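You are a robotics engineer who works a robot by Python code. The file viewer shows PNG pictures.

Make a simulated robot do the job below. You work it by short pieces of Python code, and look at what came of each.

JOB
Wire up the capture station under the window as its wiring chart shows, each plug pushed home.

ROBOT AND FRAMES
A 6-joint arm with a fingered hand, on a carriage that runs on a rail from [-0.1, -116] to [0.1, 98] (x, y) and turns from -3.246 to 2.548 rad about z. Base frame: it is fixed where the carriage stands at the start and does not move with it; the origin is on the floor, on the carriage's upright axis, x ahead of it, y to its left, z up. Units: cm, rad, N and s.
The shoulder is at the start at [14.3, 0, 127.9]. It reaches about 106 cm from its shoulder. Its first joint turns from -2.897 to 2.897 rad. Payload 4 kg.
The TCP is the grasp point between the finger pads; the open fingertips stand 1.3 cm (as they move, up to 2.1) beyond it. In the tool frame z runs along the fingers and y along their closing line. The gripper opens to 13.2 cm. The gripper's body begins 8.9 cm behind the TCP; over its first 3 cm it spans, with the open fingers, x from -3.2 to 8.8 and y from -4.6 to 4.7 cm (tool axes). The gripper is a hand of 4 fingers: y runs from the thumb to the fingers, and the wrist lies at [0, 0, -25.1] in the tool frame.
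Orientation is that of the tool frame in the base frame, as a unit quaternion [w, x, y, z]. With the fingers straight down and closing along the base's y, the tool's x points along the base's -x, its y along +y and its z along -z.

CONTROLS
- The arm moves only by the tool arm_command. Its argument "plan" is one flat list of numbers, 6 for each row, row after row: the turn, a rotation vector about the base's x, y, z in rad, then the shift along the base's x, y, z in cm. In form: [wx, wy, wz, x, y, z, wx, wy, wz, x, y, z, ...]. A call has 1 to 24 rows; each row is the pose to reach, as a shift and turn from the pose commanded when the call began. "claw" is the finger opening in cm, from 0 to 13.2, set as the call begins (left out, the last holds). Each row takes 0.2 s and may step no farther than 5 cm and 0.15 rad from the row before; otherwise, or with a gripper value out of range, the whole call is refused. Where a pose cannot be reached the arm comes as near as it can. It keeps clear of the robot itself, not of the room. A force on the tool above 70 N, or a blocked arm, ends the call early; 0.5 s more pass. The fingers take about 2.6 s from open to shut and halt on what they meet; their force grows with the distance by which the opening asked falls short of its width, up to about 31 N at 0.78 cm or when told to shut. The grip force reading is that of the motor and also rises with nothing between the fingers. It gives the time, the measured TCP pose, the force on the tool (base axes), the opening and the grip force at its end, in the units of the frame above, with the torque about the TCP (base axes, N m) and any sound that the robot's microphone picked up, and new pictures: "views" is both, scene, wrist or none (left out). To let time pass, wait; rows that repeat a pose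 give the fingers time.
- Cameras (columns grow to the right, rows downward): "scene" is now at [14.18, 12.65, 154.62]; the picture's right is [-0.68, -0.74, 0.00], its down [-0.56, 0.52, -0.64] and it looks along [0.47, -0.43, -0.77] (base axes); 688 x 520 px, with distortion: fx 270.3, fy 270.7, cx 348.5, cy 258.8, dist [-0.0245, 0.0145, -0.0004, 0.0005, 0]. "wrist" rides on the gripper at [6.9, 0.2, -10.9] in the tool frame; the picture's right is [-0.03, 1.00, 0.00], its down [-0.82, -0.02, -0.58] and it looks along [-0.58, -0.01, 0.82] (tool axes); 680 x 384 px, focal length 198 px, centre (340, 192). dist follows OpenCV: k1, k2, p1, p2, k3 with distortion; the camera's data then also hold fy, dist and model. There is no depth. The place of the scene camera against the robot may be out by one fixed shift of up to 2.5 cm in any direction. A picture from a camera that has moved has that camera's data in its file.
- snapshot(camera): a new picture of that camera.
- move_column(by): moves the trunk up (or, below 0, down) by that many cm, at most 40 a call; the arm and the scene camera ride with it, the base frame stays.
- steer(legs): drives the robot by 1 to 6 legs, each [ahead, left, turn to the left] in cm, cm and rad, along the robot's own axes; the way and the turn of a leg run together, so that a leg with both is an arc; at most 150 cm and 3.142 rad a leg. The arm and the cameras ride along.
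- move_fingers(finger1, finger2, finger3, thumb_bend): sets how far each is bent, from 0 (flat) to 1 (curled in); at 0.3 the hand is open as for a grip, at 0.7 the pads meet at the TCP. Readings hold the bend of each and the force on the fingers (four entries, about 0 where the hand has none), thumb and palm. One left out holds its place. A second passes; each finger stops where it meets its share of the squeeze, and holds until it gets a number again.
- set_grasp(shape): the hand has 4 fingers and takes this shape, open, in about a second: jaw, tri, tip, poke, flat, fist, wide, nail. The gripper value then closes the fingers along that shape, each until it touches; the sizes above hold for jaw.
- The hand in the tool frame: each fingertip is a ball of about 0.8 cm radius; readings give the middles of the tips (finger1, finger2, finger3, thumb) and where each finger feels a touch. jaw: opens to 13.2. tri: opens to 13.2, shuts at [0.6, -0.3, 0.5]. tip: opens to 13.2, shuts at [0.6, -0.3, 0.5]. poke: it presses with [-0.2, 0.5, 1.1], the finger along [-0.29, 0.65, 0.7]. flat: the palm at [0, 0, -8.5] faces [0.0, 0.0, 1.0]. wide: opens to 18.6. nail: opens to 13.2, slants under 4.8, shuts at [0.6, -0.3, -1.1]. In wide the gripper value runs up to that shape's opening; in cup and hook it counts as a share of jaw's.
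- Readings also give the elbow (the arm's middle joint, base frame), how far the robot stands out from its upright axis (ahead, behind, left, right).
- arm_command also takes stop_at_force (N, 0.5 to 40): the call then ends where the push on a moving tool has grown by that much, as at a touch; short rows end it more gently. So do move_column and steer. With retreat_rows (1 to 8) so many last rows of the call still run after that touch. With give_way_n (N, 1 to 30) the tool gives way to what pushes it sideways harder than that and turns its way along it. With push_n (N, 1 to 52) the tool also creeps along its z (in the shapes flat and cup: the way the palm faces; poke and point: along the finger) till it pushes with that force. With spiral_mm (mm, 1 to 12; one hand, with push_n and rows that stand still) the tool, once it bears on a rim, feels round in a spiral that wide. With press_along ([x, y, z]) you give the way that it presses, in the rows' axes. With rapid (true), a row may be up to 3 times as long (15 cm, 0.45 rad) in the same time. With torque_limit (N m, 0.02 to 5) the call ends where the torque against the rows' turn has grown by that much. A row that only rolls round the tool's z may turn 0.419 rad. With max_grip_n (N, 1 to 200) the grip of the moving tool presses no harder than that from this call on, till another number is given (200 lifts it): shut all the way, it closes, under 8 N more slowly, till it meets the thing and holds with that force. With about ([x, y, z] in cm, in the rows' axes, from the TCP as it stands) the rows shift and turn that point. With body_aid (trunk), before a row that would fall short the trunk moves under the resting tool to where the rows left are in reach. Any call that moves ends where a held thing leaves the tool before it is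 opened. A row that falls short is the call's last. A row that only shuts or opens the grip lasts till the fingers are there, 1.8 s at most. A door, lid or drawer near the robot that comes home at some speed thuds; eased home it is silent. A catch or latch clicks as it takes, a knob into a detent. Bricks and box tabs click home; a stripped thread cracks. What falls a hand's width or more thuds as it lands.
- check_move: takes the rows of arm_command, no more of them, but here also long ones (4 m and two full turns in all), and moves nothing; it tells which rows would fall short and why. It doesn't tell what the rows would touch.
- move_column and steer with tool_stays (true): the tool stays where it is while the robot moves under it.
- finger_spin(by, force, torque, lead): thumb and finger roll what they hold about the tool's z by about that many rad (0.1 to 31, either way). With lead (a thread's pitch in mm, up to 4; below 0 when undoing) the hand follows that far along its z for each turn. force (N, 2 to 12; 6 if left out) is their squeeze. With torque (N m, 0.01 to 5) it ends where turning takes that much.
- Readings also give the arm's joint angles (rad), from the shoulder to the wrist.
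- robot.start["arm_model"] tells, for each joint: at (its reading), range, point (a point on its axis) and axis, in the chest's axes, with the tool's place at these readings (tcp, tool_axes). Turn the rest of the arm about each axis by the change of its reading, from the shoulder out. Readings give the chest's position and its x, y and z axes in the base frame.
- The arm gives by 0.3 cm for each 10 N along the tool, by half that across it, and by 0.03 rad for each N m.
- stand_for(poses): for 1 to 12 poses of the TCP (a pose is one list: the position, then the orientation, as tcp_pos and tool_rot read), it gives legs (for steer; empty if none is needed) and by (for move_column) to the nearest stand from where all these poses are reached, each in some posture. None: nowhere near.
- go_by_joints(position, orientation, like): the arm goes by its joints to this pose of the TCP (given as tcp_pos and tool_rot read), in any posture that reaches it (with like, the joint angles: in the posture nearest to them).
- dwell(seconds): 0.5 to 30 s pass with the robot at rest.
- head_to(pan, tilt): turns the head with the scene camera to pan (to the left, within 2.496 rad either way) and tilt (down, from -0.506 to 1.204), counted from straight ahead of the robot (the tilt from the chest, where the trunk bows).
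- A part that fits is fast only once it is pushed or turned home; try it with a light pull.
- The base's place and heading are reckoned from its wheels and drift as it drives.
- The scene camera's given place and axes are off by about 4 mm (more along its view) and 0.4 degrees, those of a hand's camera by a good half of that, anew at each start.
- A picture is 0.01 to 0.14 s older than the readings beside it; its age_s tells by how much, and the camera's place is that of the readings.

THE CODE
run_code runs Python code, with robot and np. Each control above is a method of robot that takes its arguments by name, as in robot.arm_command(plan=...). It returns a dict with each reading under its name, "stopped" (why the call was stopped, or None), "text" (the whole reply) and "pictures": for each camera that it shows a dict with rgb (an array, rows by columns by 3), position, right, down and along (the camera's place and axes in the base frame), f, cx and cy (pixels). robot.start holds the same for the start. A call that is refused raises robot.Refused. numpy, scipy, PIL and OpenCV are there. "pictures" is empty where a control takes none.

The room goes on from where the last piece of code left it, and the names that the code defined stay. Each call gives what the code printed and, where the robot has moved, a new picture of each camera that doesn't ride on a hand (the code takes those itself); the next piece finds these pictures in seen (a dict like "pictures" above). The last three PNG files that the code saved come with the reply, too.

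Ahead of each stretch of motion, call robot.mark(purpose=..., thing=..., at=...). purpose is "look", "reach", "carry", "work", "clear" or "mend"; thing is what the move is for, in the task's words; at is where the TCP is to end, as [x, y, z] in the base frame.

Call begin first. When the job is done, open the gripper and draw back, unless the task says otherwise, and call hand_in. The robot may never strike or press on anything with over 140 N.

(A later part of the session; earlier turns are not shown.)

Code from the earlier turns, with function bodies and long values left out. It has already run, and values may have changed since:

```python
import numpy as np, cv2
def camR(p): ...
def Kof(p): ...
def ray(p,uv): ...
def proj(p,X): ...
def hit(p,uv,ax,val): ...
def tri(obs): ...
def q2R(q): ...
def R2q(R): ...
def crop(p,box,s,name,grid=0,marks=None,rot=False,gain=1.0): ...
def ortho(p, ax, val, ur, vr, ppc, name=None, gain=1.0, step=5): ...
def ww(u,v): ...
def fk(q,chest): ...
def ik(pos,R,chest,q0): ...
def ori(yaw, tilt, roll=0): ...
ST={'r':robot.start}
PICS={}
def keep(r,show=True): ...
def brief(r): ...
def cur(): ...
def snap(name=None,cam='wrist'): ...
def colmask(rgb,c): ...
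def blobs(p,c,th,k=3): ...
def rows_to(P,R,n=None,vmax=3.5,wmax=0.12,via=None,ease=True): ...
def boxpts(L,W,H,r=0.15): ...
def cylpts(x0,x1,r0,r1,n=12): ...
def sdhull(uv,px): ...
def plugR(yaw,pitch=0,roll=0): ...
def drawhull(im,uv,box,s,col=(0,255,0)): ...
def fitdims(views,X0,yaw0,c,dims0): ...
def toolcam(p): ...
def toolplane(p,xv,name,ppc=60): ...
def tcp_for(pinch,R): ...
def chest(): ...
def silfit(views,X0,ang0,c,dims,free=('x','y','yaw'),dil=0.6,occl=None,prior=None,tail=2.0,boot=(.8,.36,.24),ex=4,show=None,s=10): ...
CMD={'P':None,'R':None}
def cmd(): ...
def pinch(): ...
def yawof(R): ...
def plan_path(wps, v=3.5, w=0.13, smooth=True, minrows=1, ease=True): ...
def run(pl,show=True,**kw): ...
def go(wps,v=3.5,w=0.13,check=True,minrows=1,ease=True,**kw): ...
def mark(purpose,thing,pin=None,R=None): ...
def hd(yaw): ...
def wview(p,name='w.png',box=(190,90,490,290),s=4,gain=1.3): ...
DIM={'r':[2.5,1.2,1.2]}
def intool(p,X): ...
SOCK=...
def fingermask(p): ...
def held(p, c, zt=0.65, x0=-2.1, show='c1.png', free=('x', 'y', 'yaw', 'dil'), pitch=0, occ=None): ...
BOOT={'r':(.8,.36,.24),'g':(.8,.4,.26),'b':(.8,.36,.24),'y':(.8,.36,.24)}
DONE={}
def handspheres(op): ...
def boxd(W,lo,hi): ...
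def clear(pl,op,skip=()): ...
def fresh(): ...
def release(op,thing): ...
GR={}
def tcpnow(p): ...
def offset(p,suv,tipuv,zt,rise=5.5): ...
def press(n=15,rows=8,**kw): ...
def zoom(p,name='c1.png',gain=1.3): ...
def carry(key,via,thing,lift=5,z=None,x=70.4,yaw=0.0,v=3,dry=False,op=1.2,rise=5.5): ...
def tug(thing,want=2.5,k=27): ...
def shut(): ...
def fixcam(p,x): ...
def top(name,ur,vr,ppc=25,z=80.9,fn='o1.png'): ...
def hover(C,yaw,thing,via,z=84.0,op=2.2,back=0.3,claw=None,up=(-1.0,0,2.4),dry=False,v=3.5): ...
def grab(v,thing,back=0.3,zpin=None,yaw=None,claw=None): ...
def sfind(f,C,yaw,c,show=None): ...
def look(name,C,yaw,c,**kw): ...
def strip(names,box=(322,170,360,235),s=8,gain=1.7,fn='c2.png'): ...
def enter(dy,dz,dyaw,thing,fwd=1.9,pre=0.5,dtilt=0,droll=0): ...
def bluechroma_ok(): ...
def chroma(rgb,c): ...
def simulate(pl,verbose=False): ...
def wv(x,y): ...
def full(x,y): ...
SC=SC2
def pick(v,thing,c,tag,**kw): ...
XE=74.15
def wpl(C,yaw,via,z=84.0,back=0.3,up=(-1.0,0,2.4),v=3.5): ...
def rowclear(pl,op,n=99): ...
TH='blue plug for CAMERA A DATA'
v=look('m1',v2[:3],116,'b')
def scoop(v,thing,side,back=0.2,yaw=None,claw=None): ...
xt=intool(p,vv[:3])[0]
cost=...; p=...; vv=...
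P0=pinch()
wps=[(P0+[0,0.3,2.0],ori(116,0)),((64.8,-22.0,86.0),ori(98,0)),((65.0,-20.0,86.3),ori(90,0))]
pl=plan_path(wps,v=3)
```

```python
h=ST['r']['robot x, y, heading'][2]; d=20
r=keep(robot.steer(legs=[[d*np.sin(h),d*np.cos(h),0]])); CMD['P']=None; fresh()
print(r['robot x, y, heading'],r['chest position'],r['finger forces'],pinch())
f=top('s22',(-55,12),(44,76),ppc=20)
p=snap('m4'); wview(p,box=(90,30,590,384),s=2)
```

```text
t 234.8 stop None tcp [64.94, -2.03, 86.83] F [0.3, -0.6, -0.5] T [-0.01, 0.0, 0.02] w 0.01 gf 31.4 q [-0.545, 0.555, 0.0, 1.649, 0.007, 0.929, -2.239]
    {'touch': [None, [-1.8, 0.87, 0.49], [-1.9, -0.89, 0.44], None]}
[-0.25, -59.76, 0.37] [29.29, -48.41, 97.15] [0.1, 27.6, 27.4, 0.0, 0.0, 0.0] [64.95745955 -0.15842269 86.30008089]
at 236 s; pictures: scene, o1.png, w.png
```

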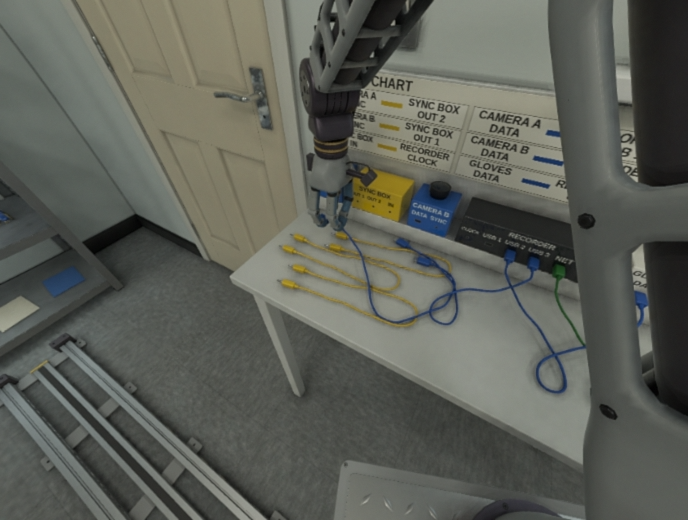

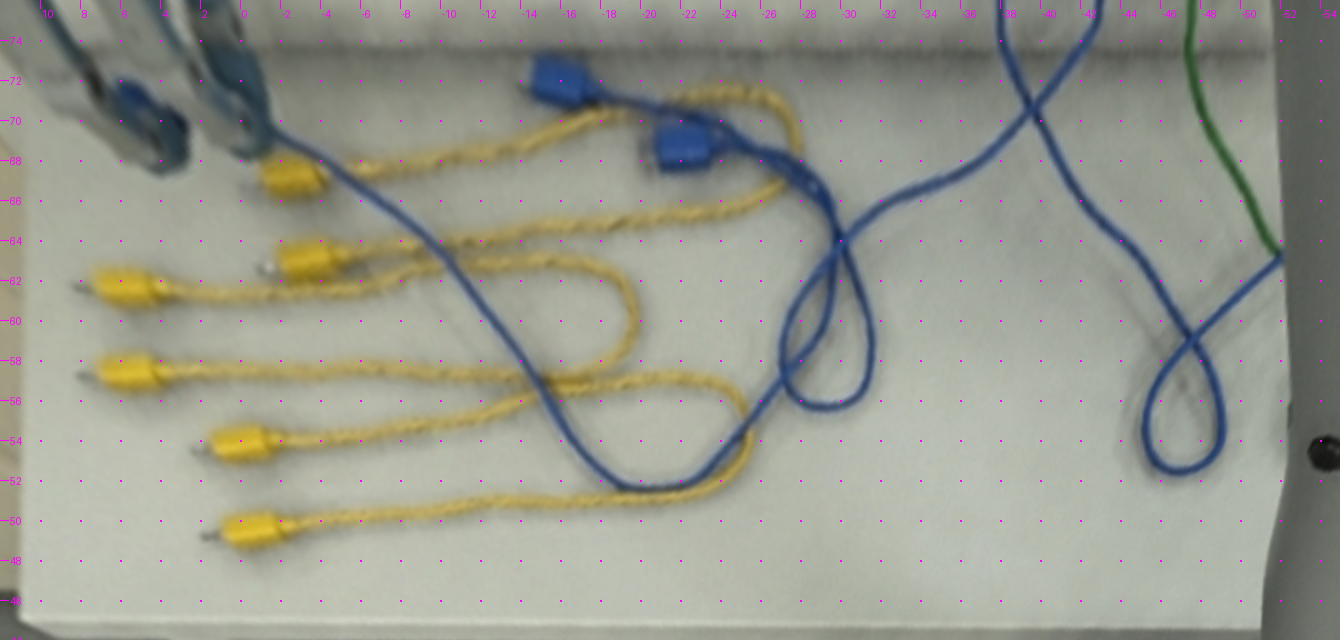

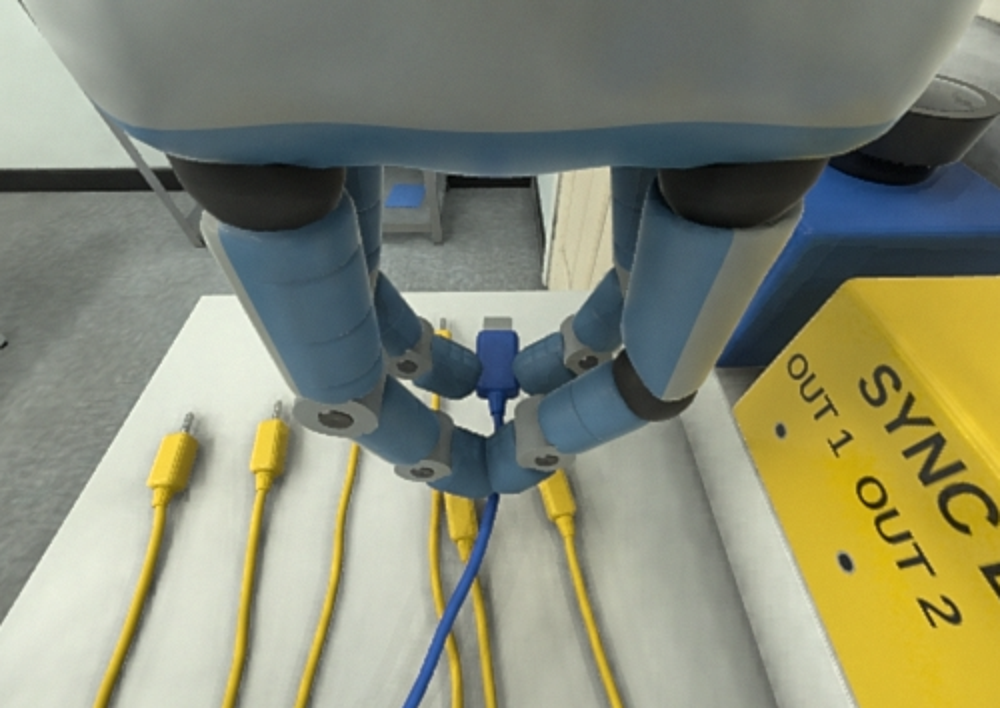

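```python
wps=[((65.4,4.3,86.4),ori(48,0)),((67.6,6.9,86.4),ori(12,0)),((70.2,7.2,86.35),ori(0.6,0))]
pl=plan_path(wps,v=3); print(len(pl)//6,clear(pl,1.2),simulate(pl))
r=go(wps,v=3); fresh()
p=snap('m5'); zoom(p,'c1.png'); wview(p,box=(140,60,540,384),s=2)
f=top('s23',(-45,12),(44,76),ppc=20)
```

```text
14 {} step 0.13 margin 0.83 minj6 0.93 q [-0.59  0.77  0.    1.25 -0.    1.12 -0.62]
t 243.2 stop None tcp [68.19, 7.31, 86.84] F [0.2, -0.9, 0.0] T [0.0, 0.0, 0.01] w 0.01 gf 31.0 q [-0.592, 0.773, 0.0, 1.248, -0.003, 1.122, -0.62]
    {'touch': [None, [-1.78, 0.88, 0.52], [-1.88, -0.77, 0.42], None], "joints allow a turn about the tool's z of": [3.491, -2.269]}
at 243 s; pictures: scene, c1.png, w.png, o1.png
```

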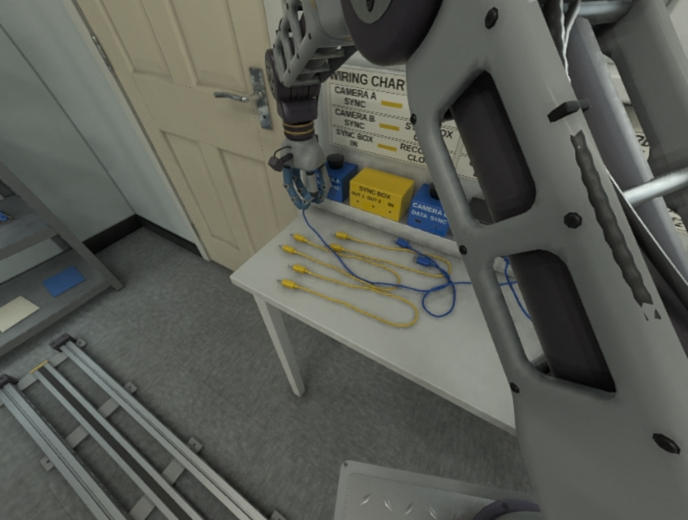

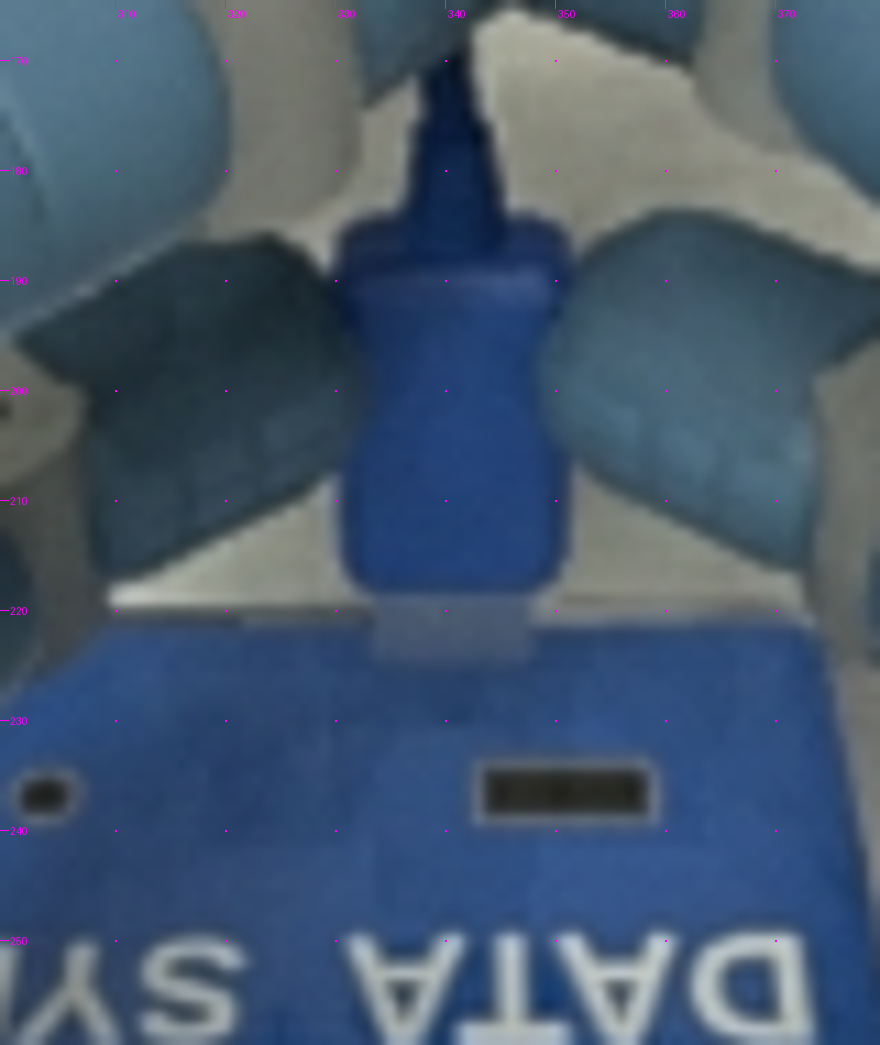

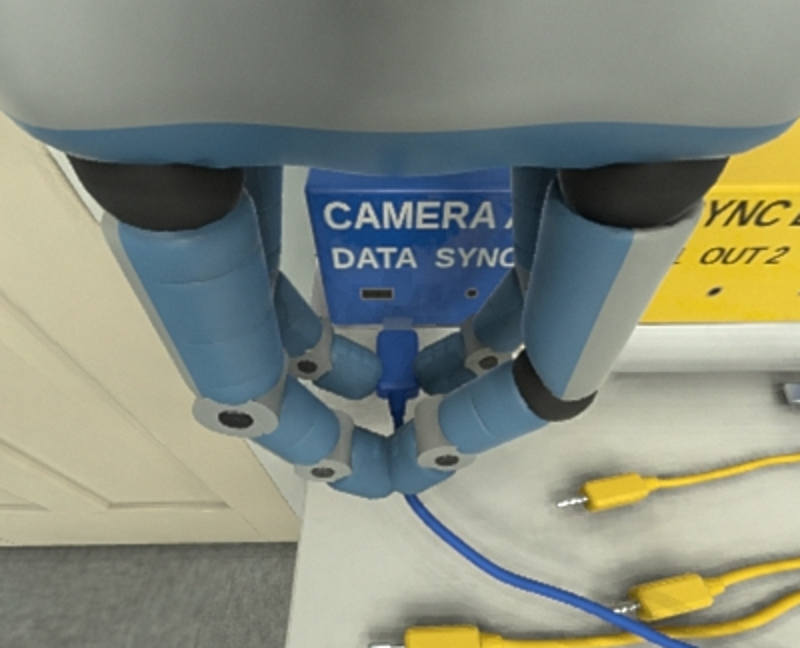

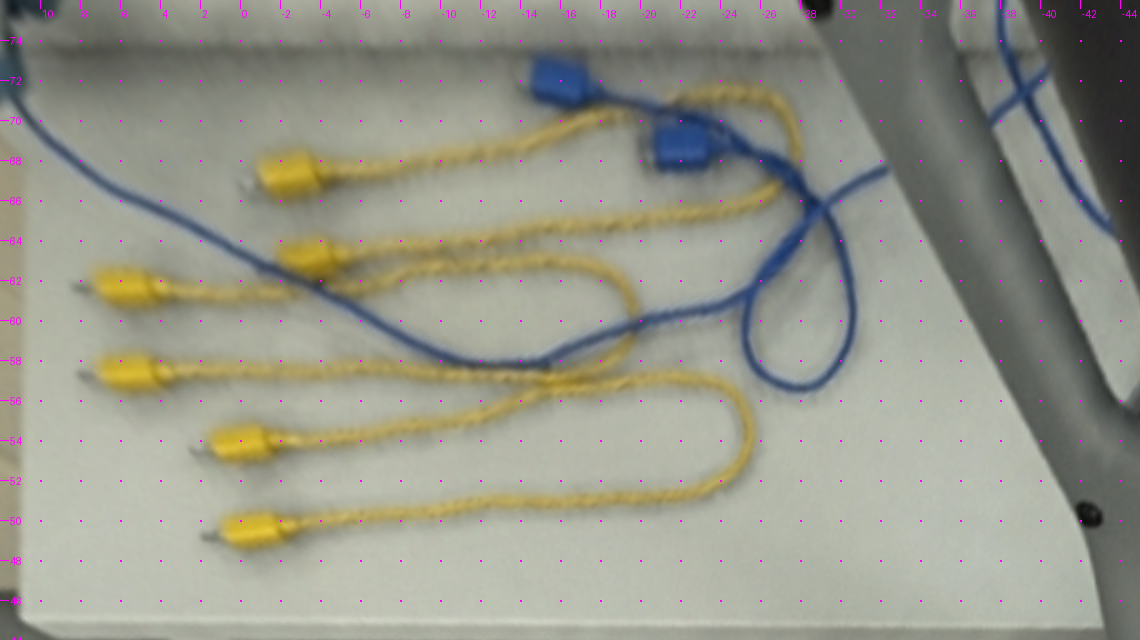

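```python
dy,dzv,dzk=offset(p,(351.0,236.6),(340.7,224.8),0.45,rise=5.33)
print(tcpnow(p),cmd()[0],cur()[0],yawof(p['R']))
print('sync',hit(p,(303.7,236.7),0,XE))
vv,cost=held(p,'b',zt=0.6,show='c2.png',occ=None); print(vv.round(2),intool(p,vv[:3]).round(2),vv[3]-yawof(p['R']),cost)
# face direction from the lower edge of the camera box
for uv in [(312,221.6),(330,221.8),(352,221.7),(370,221.5)]: print(hit(p,uv,2,84.2).round(2))
```

```text
socket [74.15  8.27 86.33] tip [72.61  7.42 86.47] dy 0.85 dz vis -0.14 dz kin -0.02
[68.23684852  7.35783385 86.88730618] [68.23684852  7.35783385 86.88730618] [68.19  7.31 86.84] 0.5731804670053519
sync [74.15        4.25151338 86.29533194]
[70.33  7.45 86.34 -0.65  0.    0.    2.4   1.55  1.1  -0.12] [-2.04  0.03  0.6 ] -1.2252096009728053 2.15709294361494
[74.41  4.68 84.2 ]
[74.45  6.38 84.2 ]
[74.47  8.46 84.2 ]
[74.46 10.15 84.2 ]
at 243 s; pictures: c2.png
```

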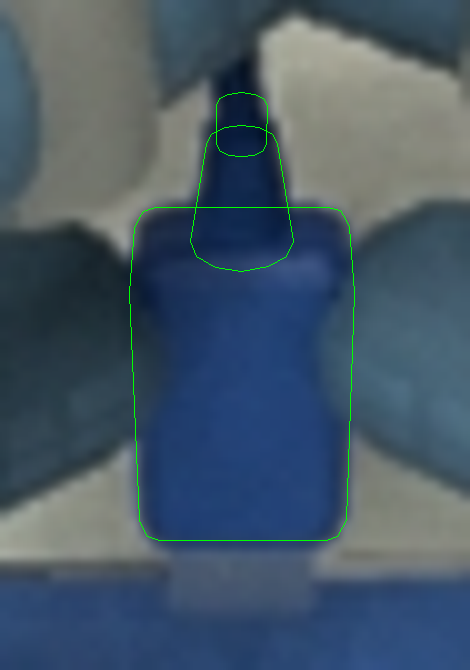

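```python
SOCK.update(Adata=8.27,Async=4.25)
r=enter(0.85,-0.04,0.3,'blue plug into CAMERA A DATA',fwd=1.95,pre=0.8)
p=snap('m6'); zoom(p,'c1.png'); print(tcpnow(p))
```

```text
enter: tcp [70.21, 8.15, 86.88] F [-5.2, 0.8, -0.3] stop False None
[70.1602878   8.18151889 86.88343667]
at 245 s; pictures: scene, c1.png
```

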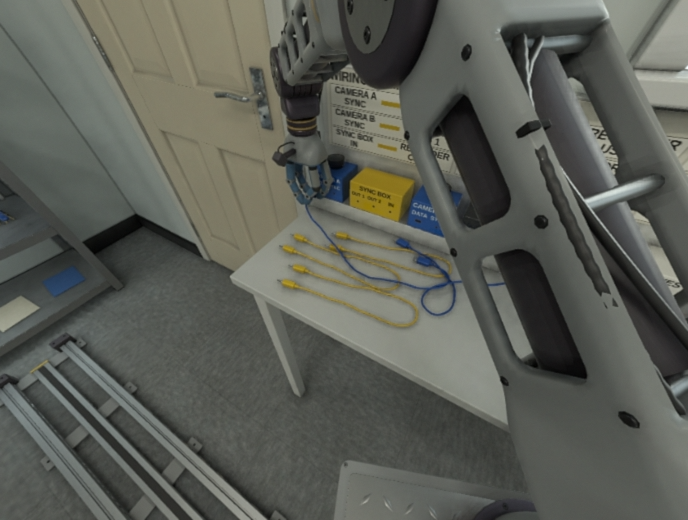

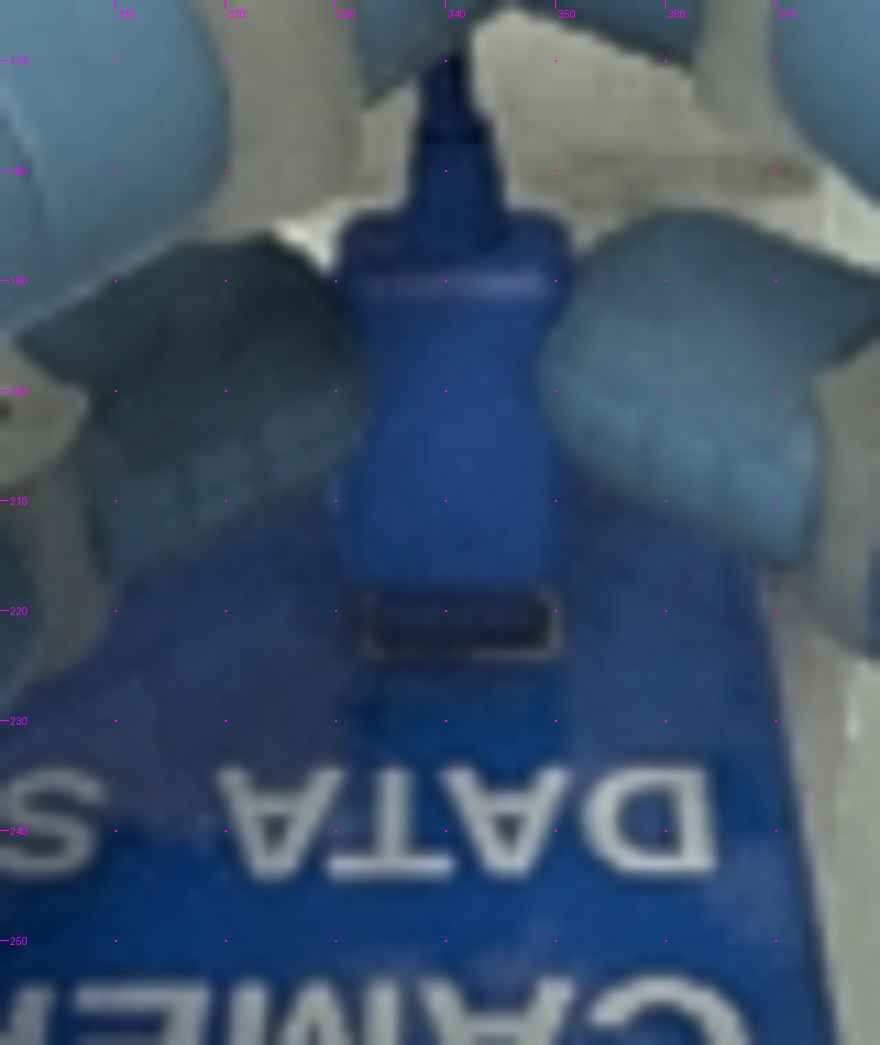

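```python
r=press(n=17,rows=10)
p=snap('m7'); zoom(p,'c1.png')
if r.get('heard') and 'snap' in str(r.get('heard')):
    tug('blue plug in CAMERA A DATA'); DONE['Adata']=1
f=top('s24',(-45,12),(44,76),ppc=20)
```

```text
press: tcp [71.08, 8.23, 87.08] F [-17.8, -1.4, 2.7] stop None heard snap [0.0, 28.5, 29.5, 0.0, 0.0, 0.1]
pull: tcp [70.81, 8.07, 86.94] F -2.57 [4.66, 3.06, -1.66] heard None
at 249 s; pictures: scene, c1.png, o1.png
```

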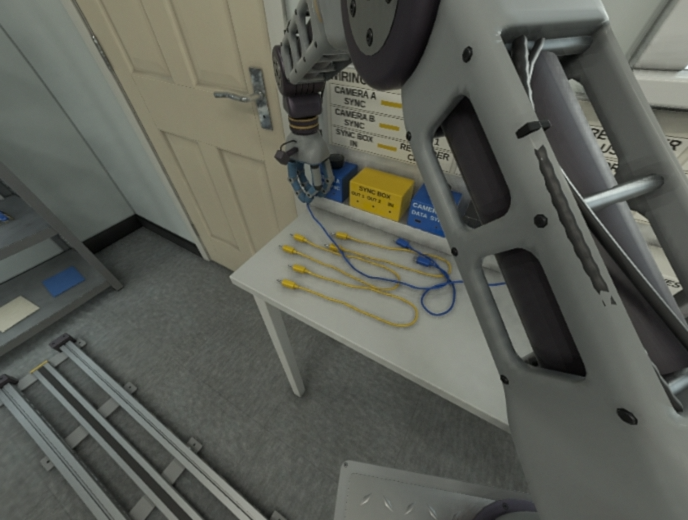

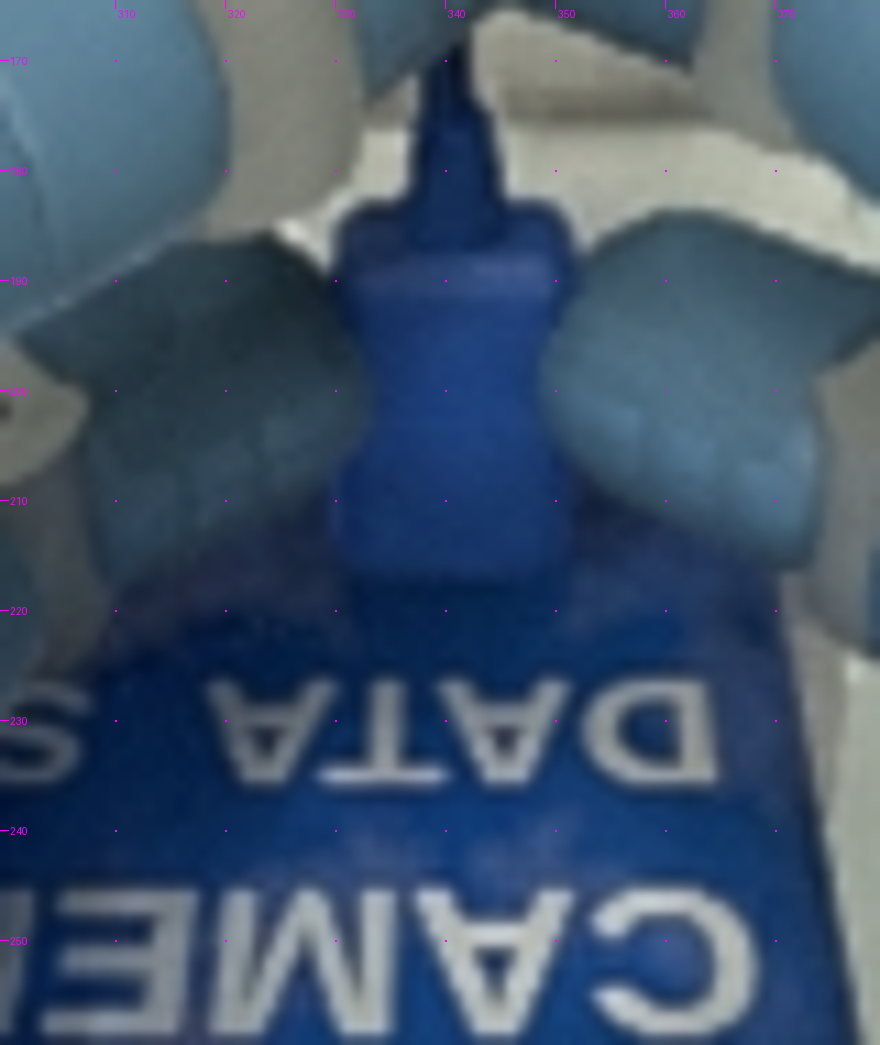

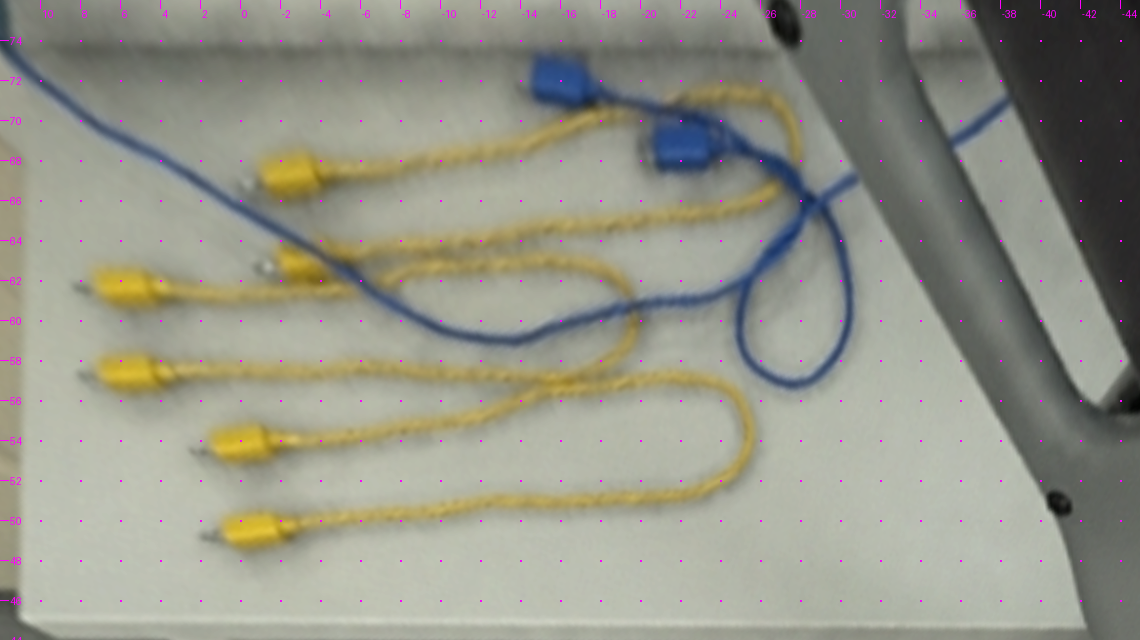

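```python
release(2.3,'blue plug in CAMERA A DATA'); fresh()
p=snap('m8'); ortho(p,2,80.9,(-16,12),(54,74),40,'o2.png',gain=1.2,step=2)
f=top('s25',(-16,12),(54,74),ppc=40)
print(p['position'],f['position'])
from PIL import Image
Image.fromarray(np.ascontiguousarray(p['rgb'][::-1,::-1])).resize((1360,768),Image.LANCZOS).save('w.png')
```

```text
released 2.4 [-0.2, -0.5, 0.3] None
[64.02  8.15 97.94] [ 25.97957931 -27.38913986 123.07318066]
at 251 s; pictures: scene, o2.png, o1.png, w.png
```

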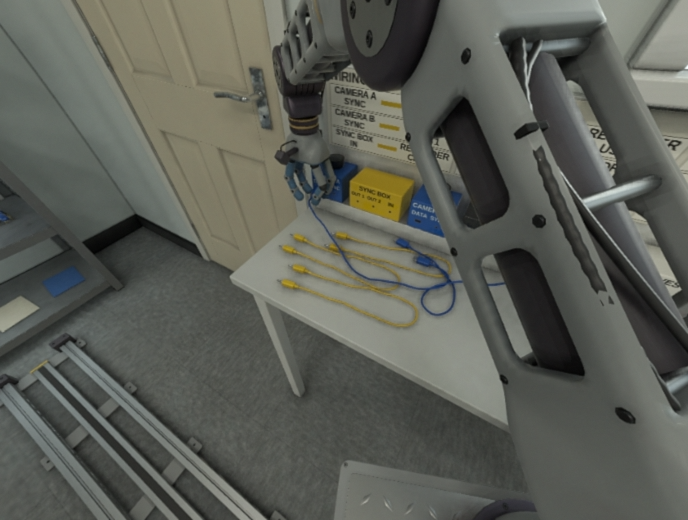

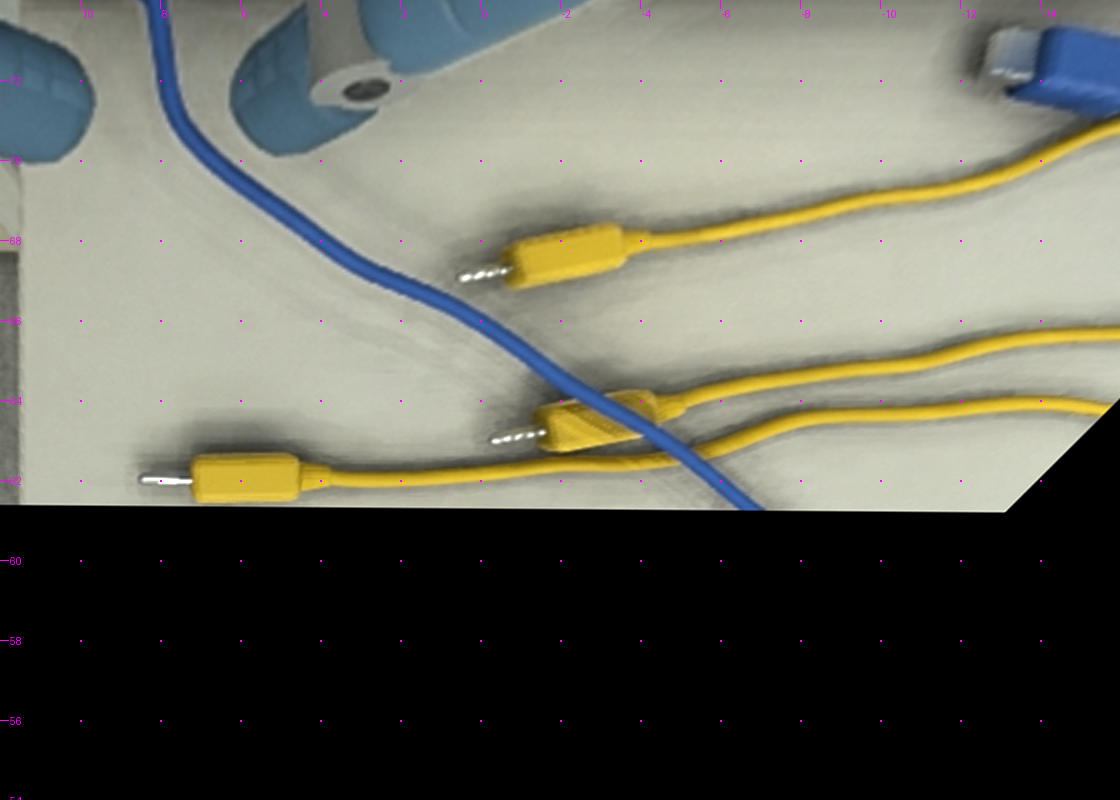

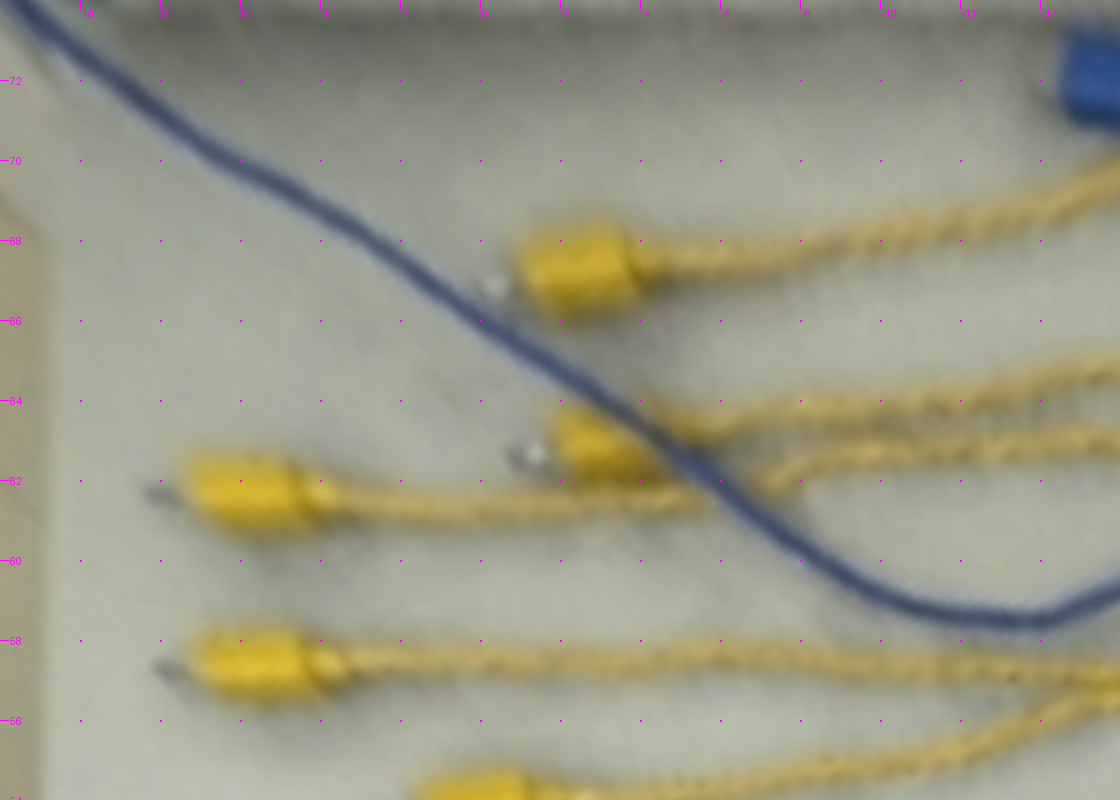

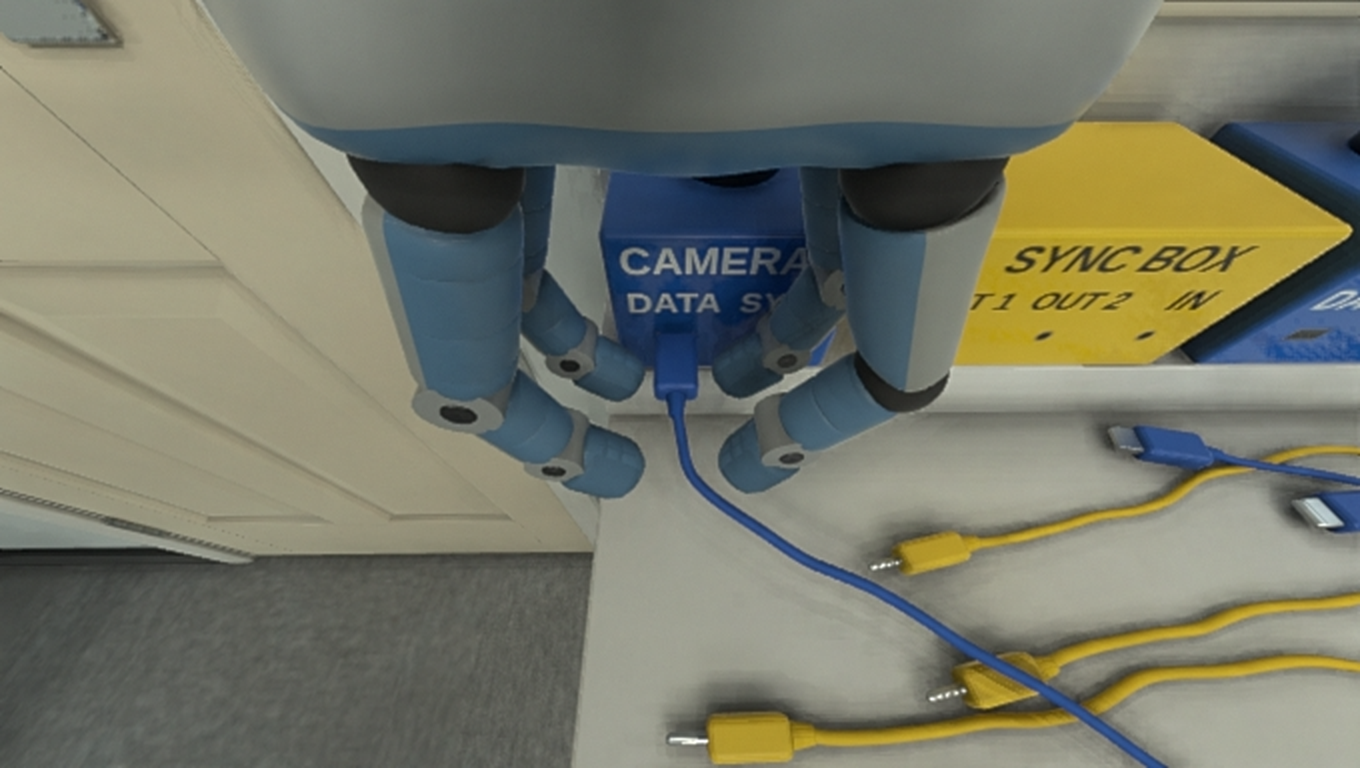

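```python
TH='blue plug for CAMERA B DATA'
P0=pinch()
wps=[(P0+[-1.3,0,2.4],ori(0,0)),((69.3,3.0,89.8),ori(0,0))]
wps2=[((70.3,-11.5,88.0),ori(4,0)),((71.7,-15.2,85.5),ori(6,0)),((71.7,-15.3,83.8),ori(6,0))]
pl=plan_path(wps+wps2,v=3.5); print(len(pl)//6,clear(pl,2.3),simulate(pl))
for i in range(len(pl)//6): print(np.round(pl[6*i+3:6*i+6],1))
f=PICS['s25']; print(sfind(fixcam(f,SC),(72,-15.8),77,'b'))
v,c=silfit([PICS['m8']],[72.2,-15.3,80.75],[80,0,0],'b',DIM['b'],free=('x','y','yaw','dil'),tail=0.5,show='c1.png',dil=0.1,boot=BOOT['b']); print(v.round(2),c)
```

```text
10 {'dev': 0.75, 'Adata': 0.14} step 0.13 margin 0.69 minj6 0.79 q [-0.31  0.47  0.    1.88  0.    0.79 -1.  ]
[-0.8 -0.   1.4]
[-2.2 -2.2  2.9]
[-3.  -5.2  3.1]
[-3.1 -8.4  3. ]
[ -3.  -11.6   2.6]
[ -2.8 -14.7   2.2]
[ -2.4 -17.8   1.7]
[ -1.9 -20.8   0.8]
[ -1.1 -23.2  -1.1]
[ -1.  -23.6  -2.6]
head camera: plug [ 72.12 -15.95  80.75  76.4 ] 1.6
[ 72.11971007 -15.94817086  80.75        76.39633979   0.           0.           2.4          1.55         1.1          0.3       ]
[ 72.26 -15.36  80.75  76.08   0.     0.     2.4    1.55   1.1   -0.14] 10.350143777416578
at 251 s; pictures: c1.png
```

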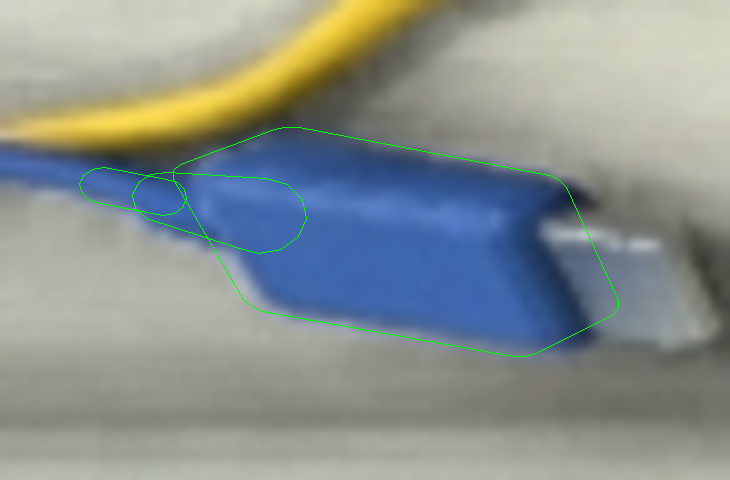

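```python
wps=[(P0+[-1.0,0,2.2],ori(0,0)),(P0+[-2.4,-1.0,3.6],ori(0,0)),((69.6,0.0,89.8),ori(0,0)),((70.3,-11.5,88.0),ori(4,0)),((71.7,-15.3,85.5),ori(6,0)),((71.7,-15.4,83.8),ori(6,0))]
pl=plan_path(wps,v=3.5); print(len(pl)//6,clear(pl,2.3),simulate(pl))
mark('reach',TH,(72.0,-15.4,82.0),ori(6,0))
r=go(wps,v=3.5)
v=look('n1',(72.2,-15.4),76,'b'); ortho(PICS['n1'],2,80.9,(-32,-4),(60,76),40,'o1.png',gain=1.2,step=2)
```

```text
10 {'dev': 0.72, 'Adata': 0.17} step 0.13 margin 0.68 minj6 0.79 q [-0.31  0.47  0.    1.88 -0.    0.79 -1.  ]
t 253.8 stop None tcp [69.49, -15.72, 84.57] F [-0.5, 0.1, 0.6] T [0.02, 0.0, 0.02] w 2.36 gf 0.1 q [-0.314, 0.461, 0.0, 1.895, 0.0, 0.789, -0.991]
    {"joints allow a turn about the tool's z of": [4.014, -1.92]}
plug [ 72.19 -15.96  80.75  76.23   0.     0.     2.4    1.55   1.1    0.28] 5.9
at 254 s; pictures: scene, w.png, c1.png, o1.png
```

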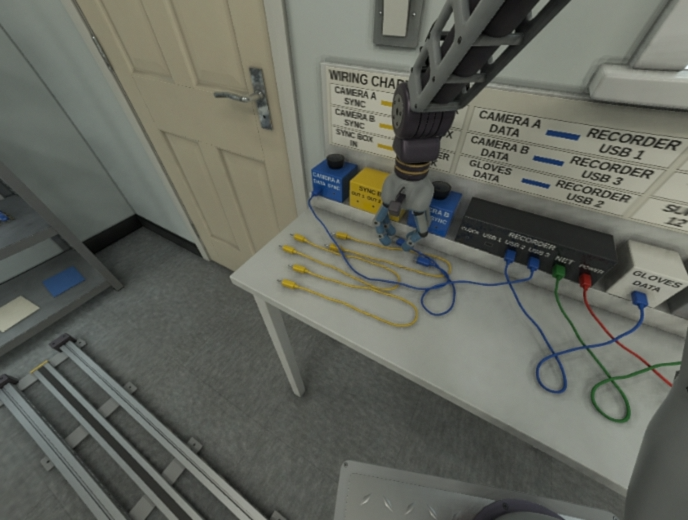

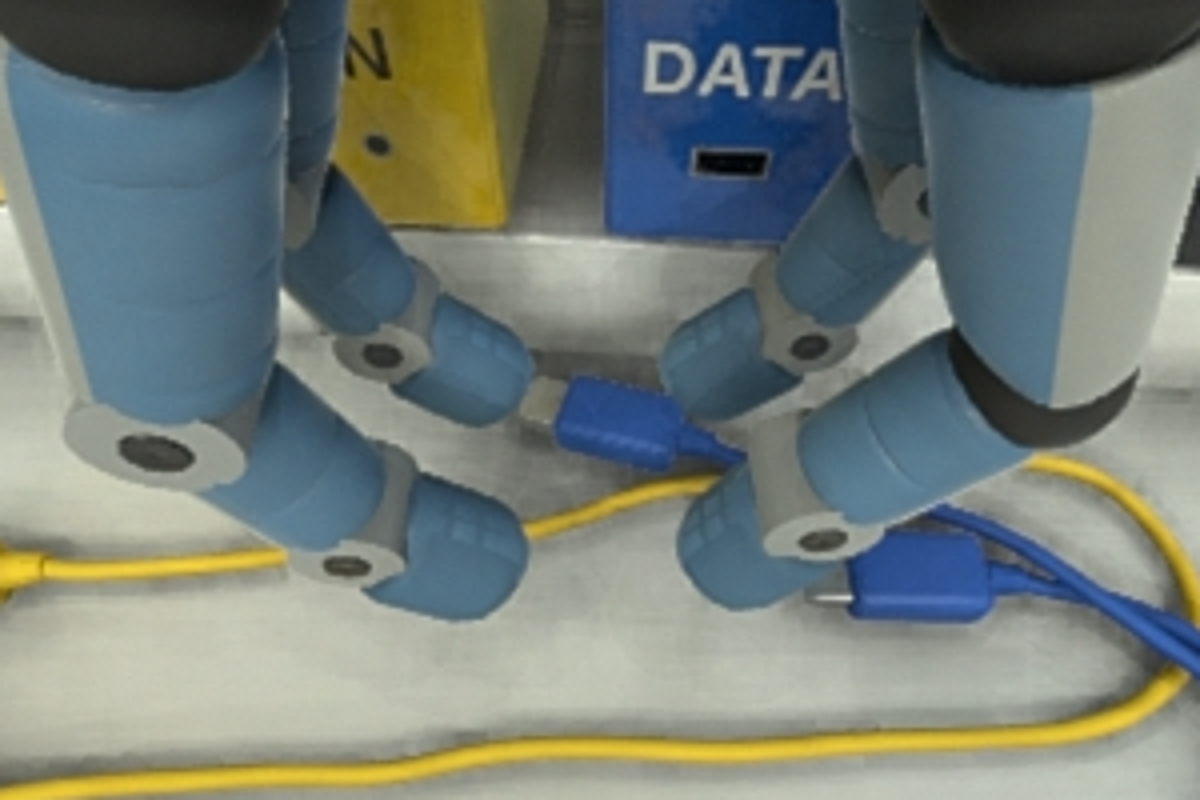

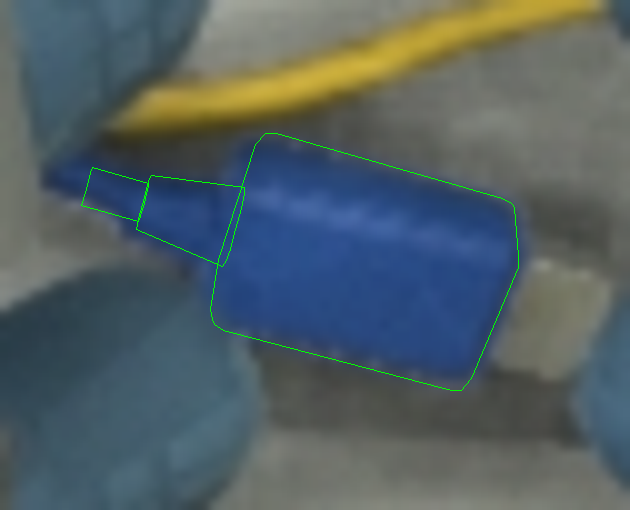

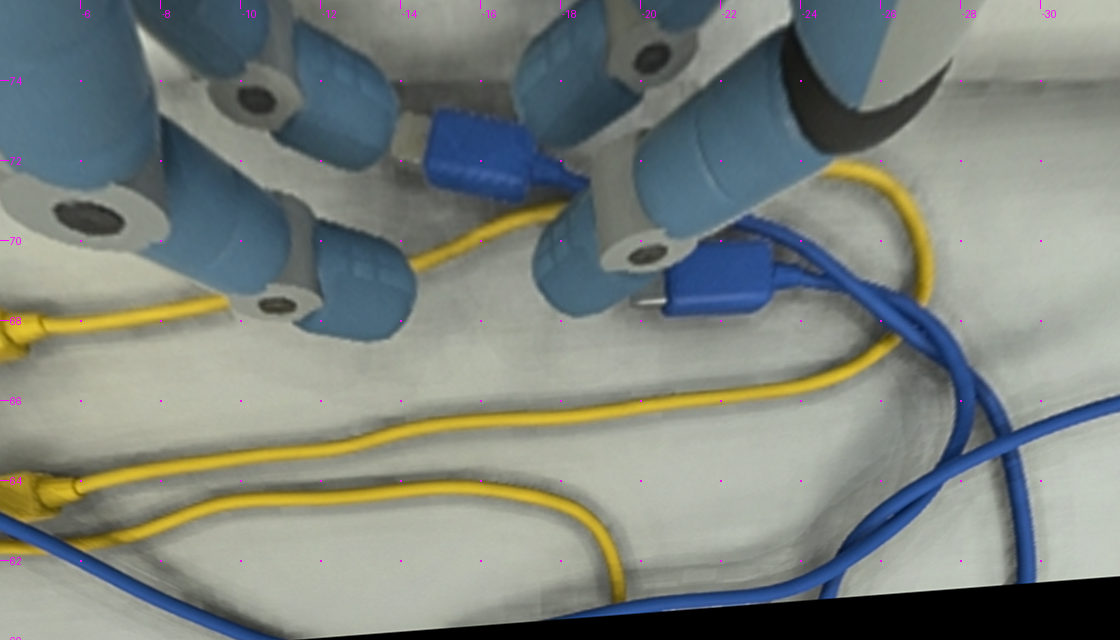

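```python
p=PICS['n1']
im=np.ascontiguousarray(p['rgb'][::-1,::-1]); 
Image.fromarray(np.clip(im[200:384,400:680]*1.3,0,255).astype(np.uint8)).resize((1400,920),Image.BICUBIC).save('w.png')
f=top('s26',(-38,-16),(54,74),ppc=45)
print(cur()[0],cmd()[0],tcpnow(p))
```

```text
[ 69.49 -15.72  84.57] [ 69.52732909 -15.73547607  84.5479561 ] [ 69.52732909 -15.73547607  84.5479561 ]
at 254 s; pictures: w.png, o1.png
```

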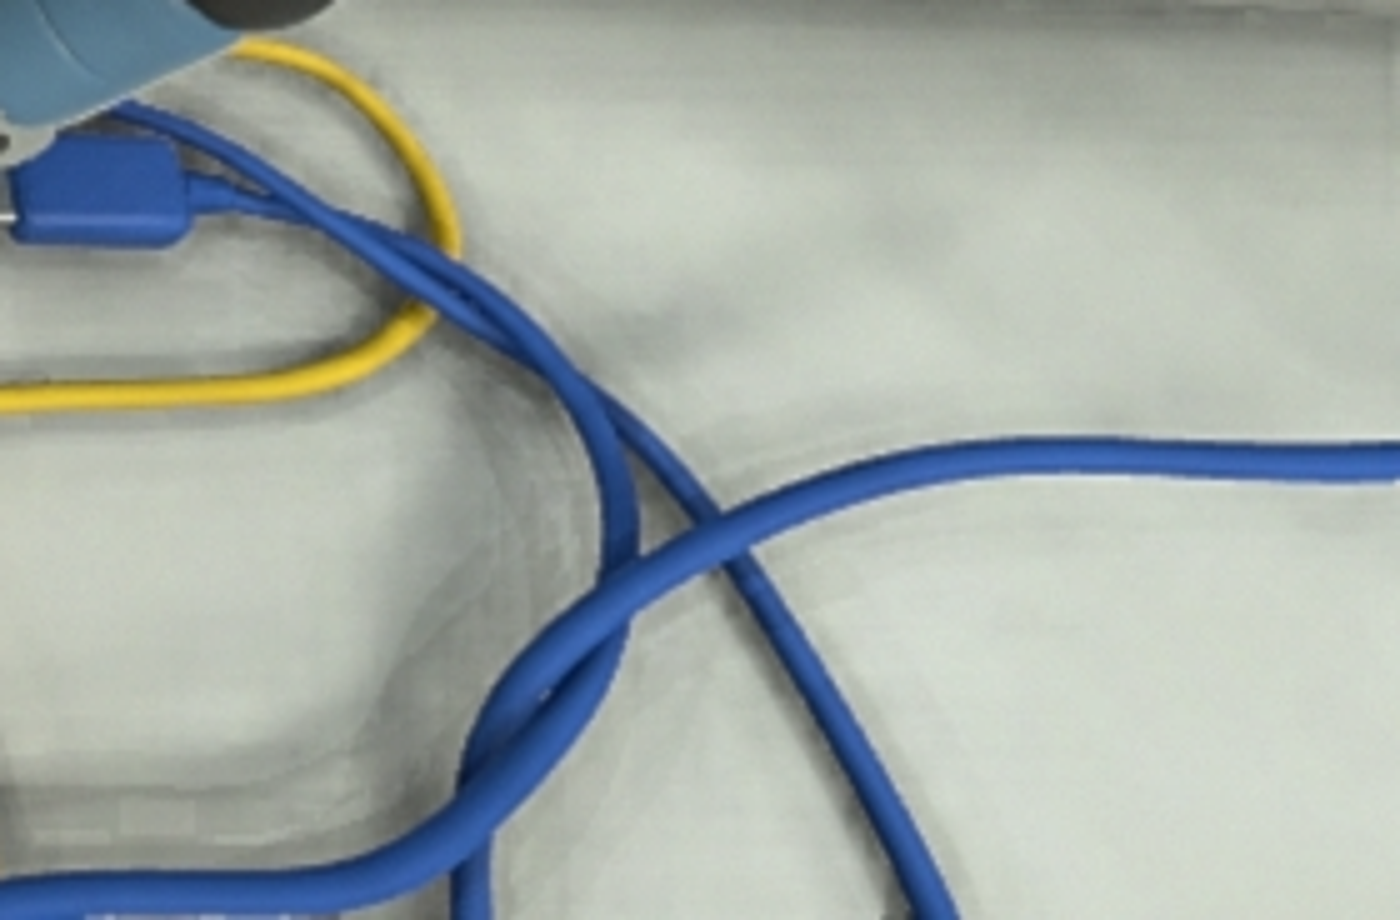

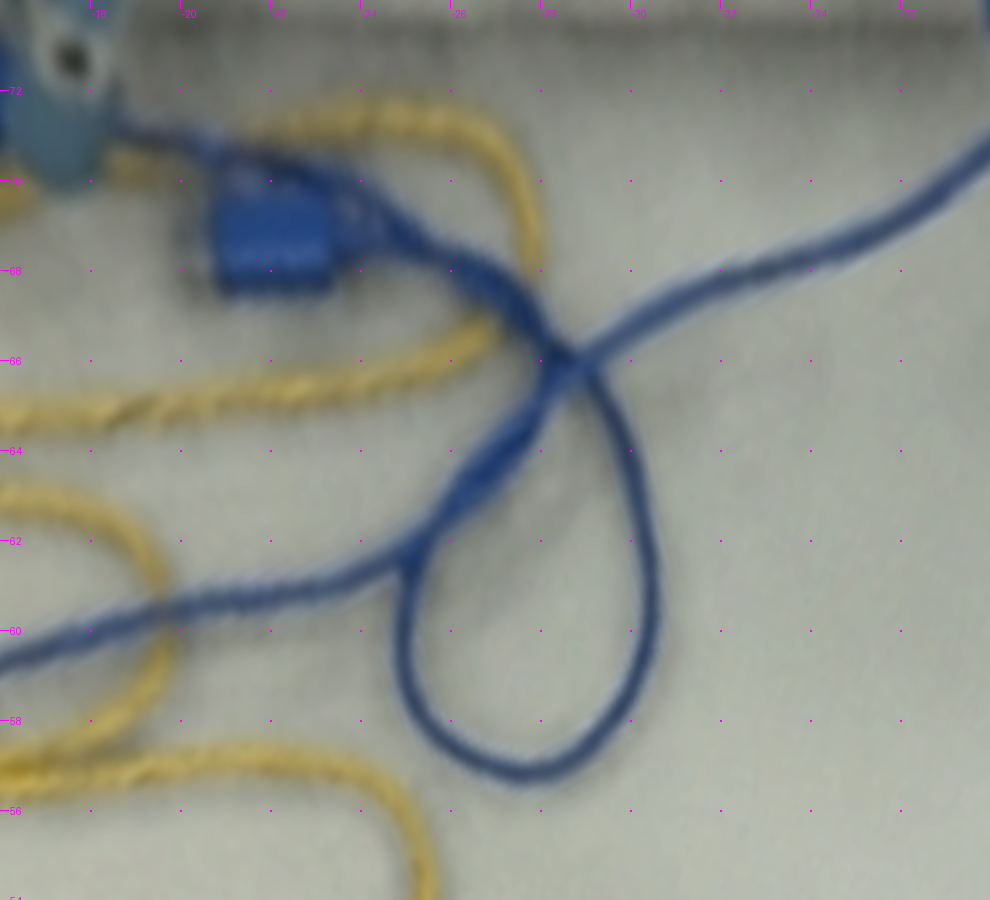

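```python
R=ori(4,0); G=np.array([72.08,-15.96])
mark('reach',TH,(G[0],G[1],82.0),R)
pl=plan_path([((G[0],G[1],83.0),R),((G[0],G[1],81.6),R)],v=0.45,ease=False,smooth=False); print(len(pl)//6,clear(pl,0.2))
r=run(pl,stop_at_force=2.5,claw=0.1,show=False); print(r['tcp_pos'],r['ft_force'],r['stopped'],r['fingertips'],r.get('touch'),r['finger forces'])
p=snap('n2'); wview(p)
```

```text
6 {'dev': 0.19}
[70.37, -16.01, 82.63] [-0.3, 0.5, -0.1] stopped in row 6: the force on the tool changed by as much as was asked; the commanded pose now lies on the row's line, as far along as the tool got [[1.8, 0.55, 0.42], [-1.87, 0.5, 0.43], [-1.78, -0.44, 0.54], [1.73, -0.25, 0.37]] None [0.0, 0.0, 0.0, 0.0, 0.1, 0.0]
at 256 s; pictures: scene, w.png
```

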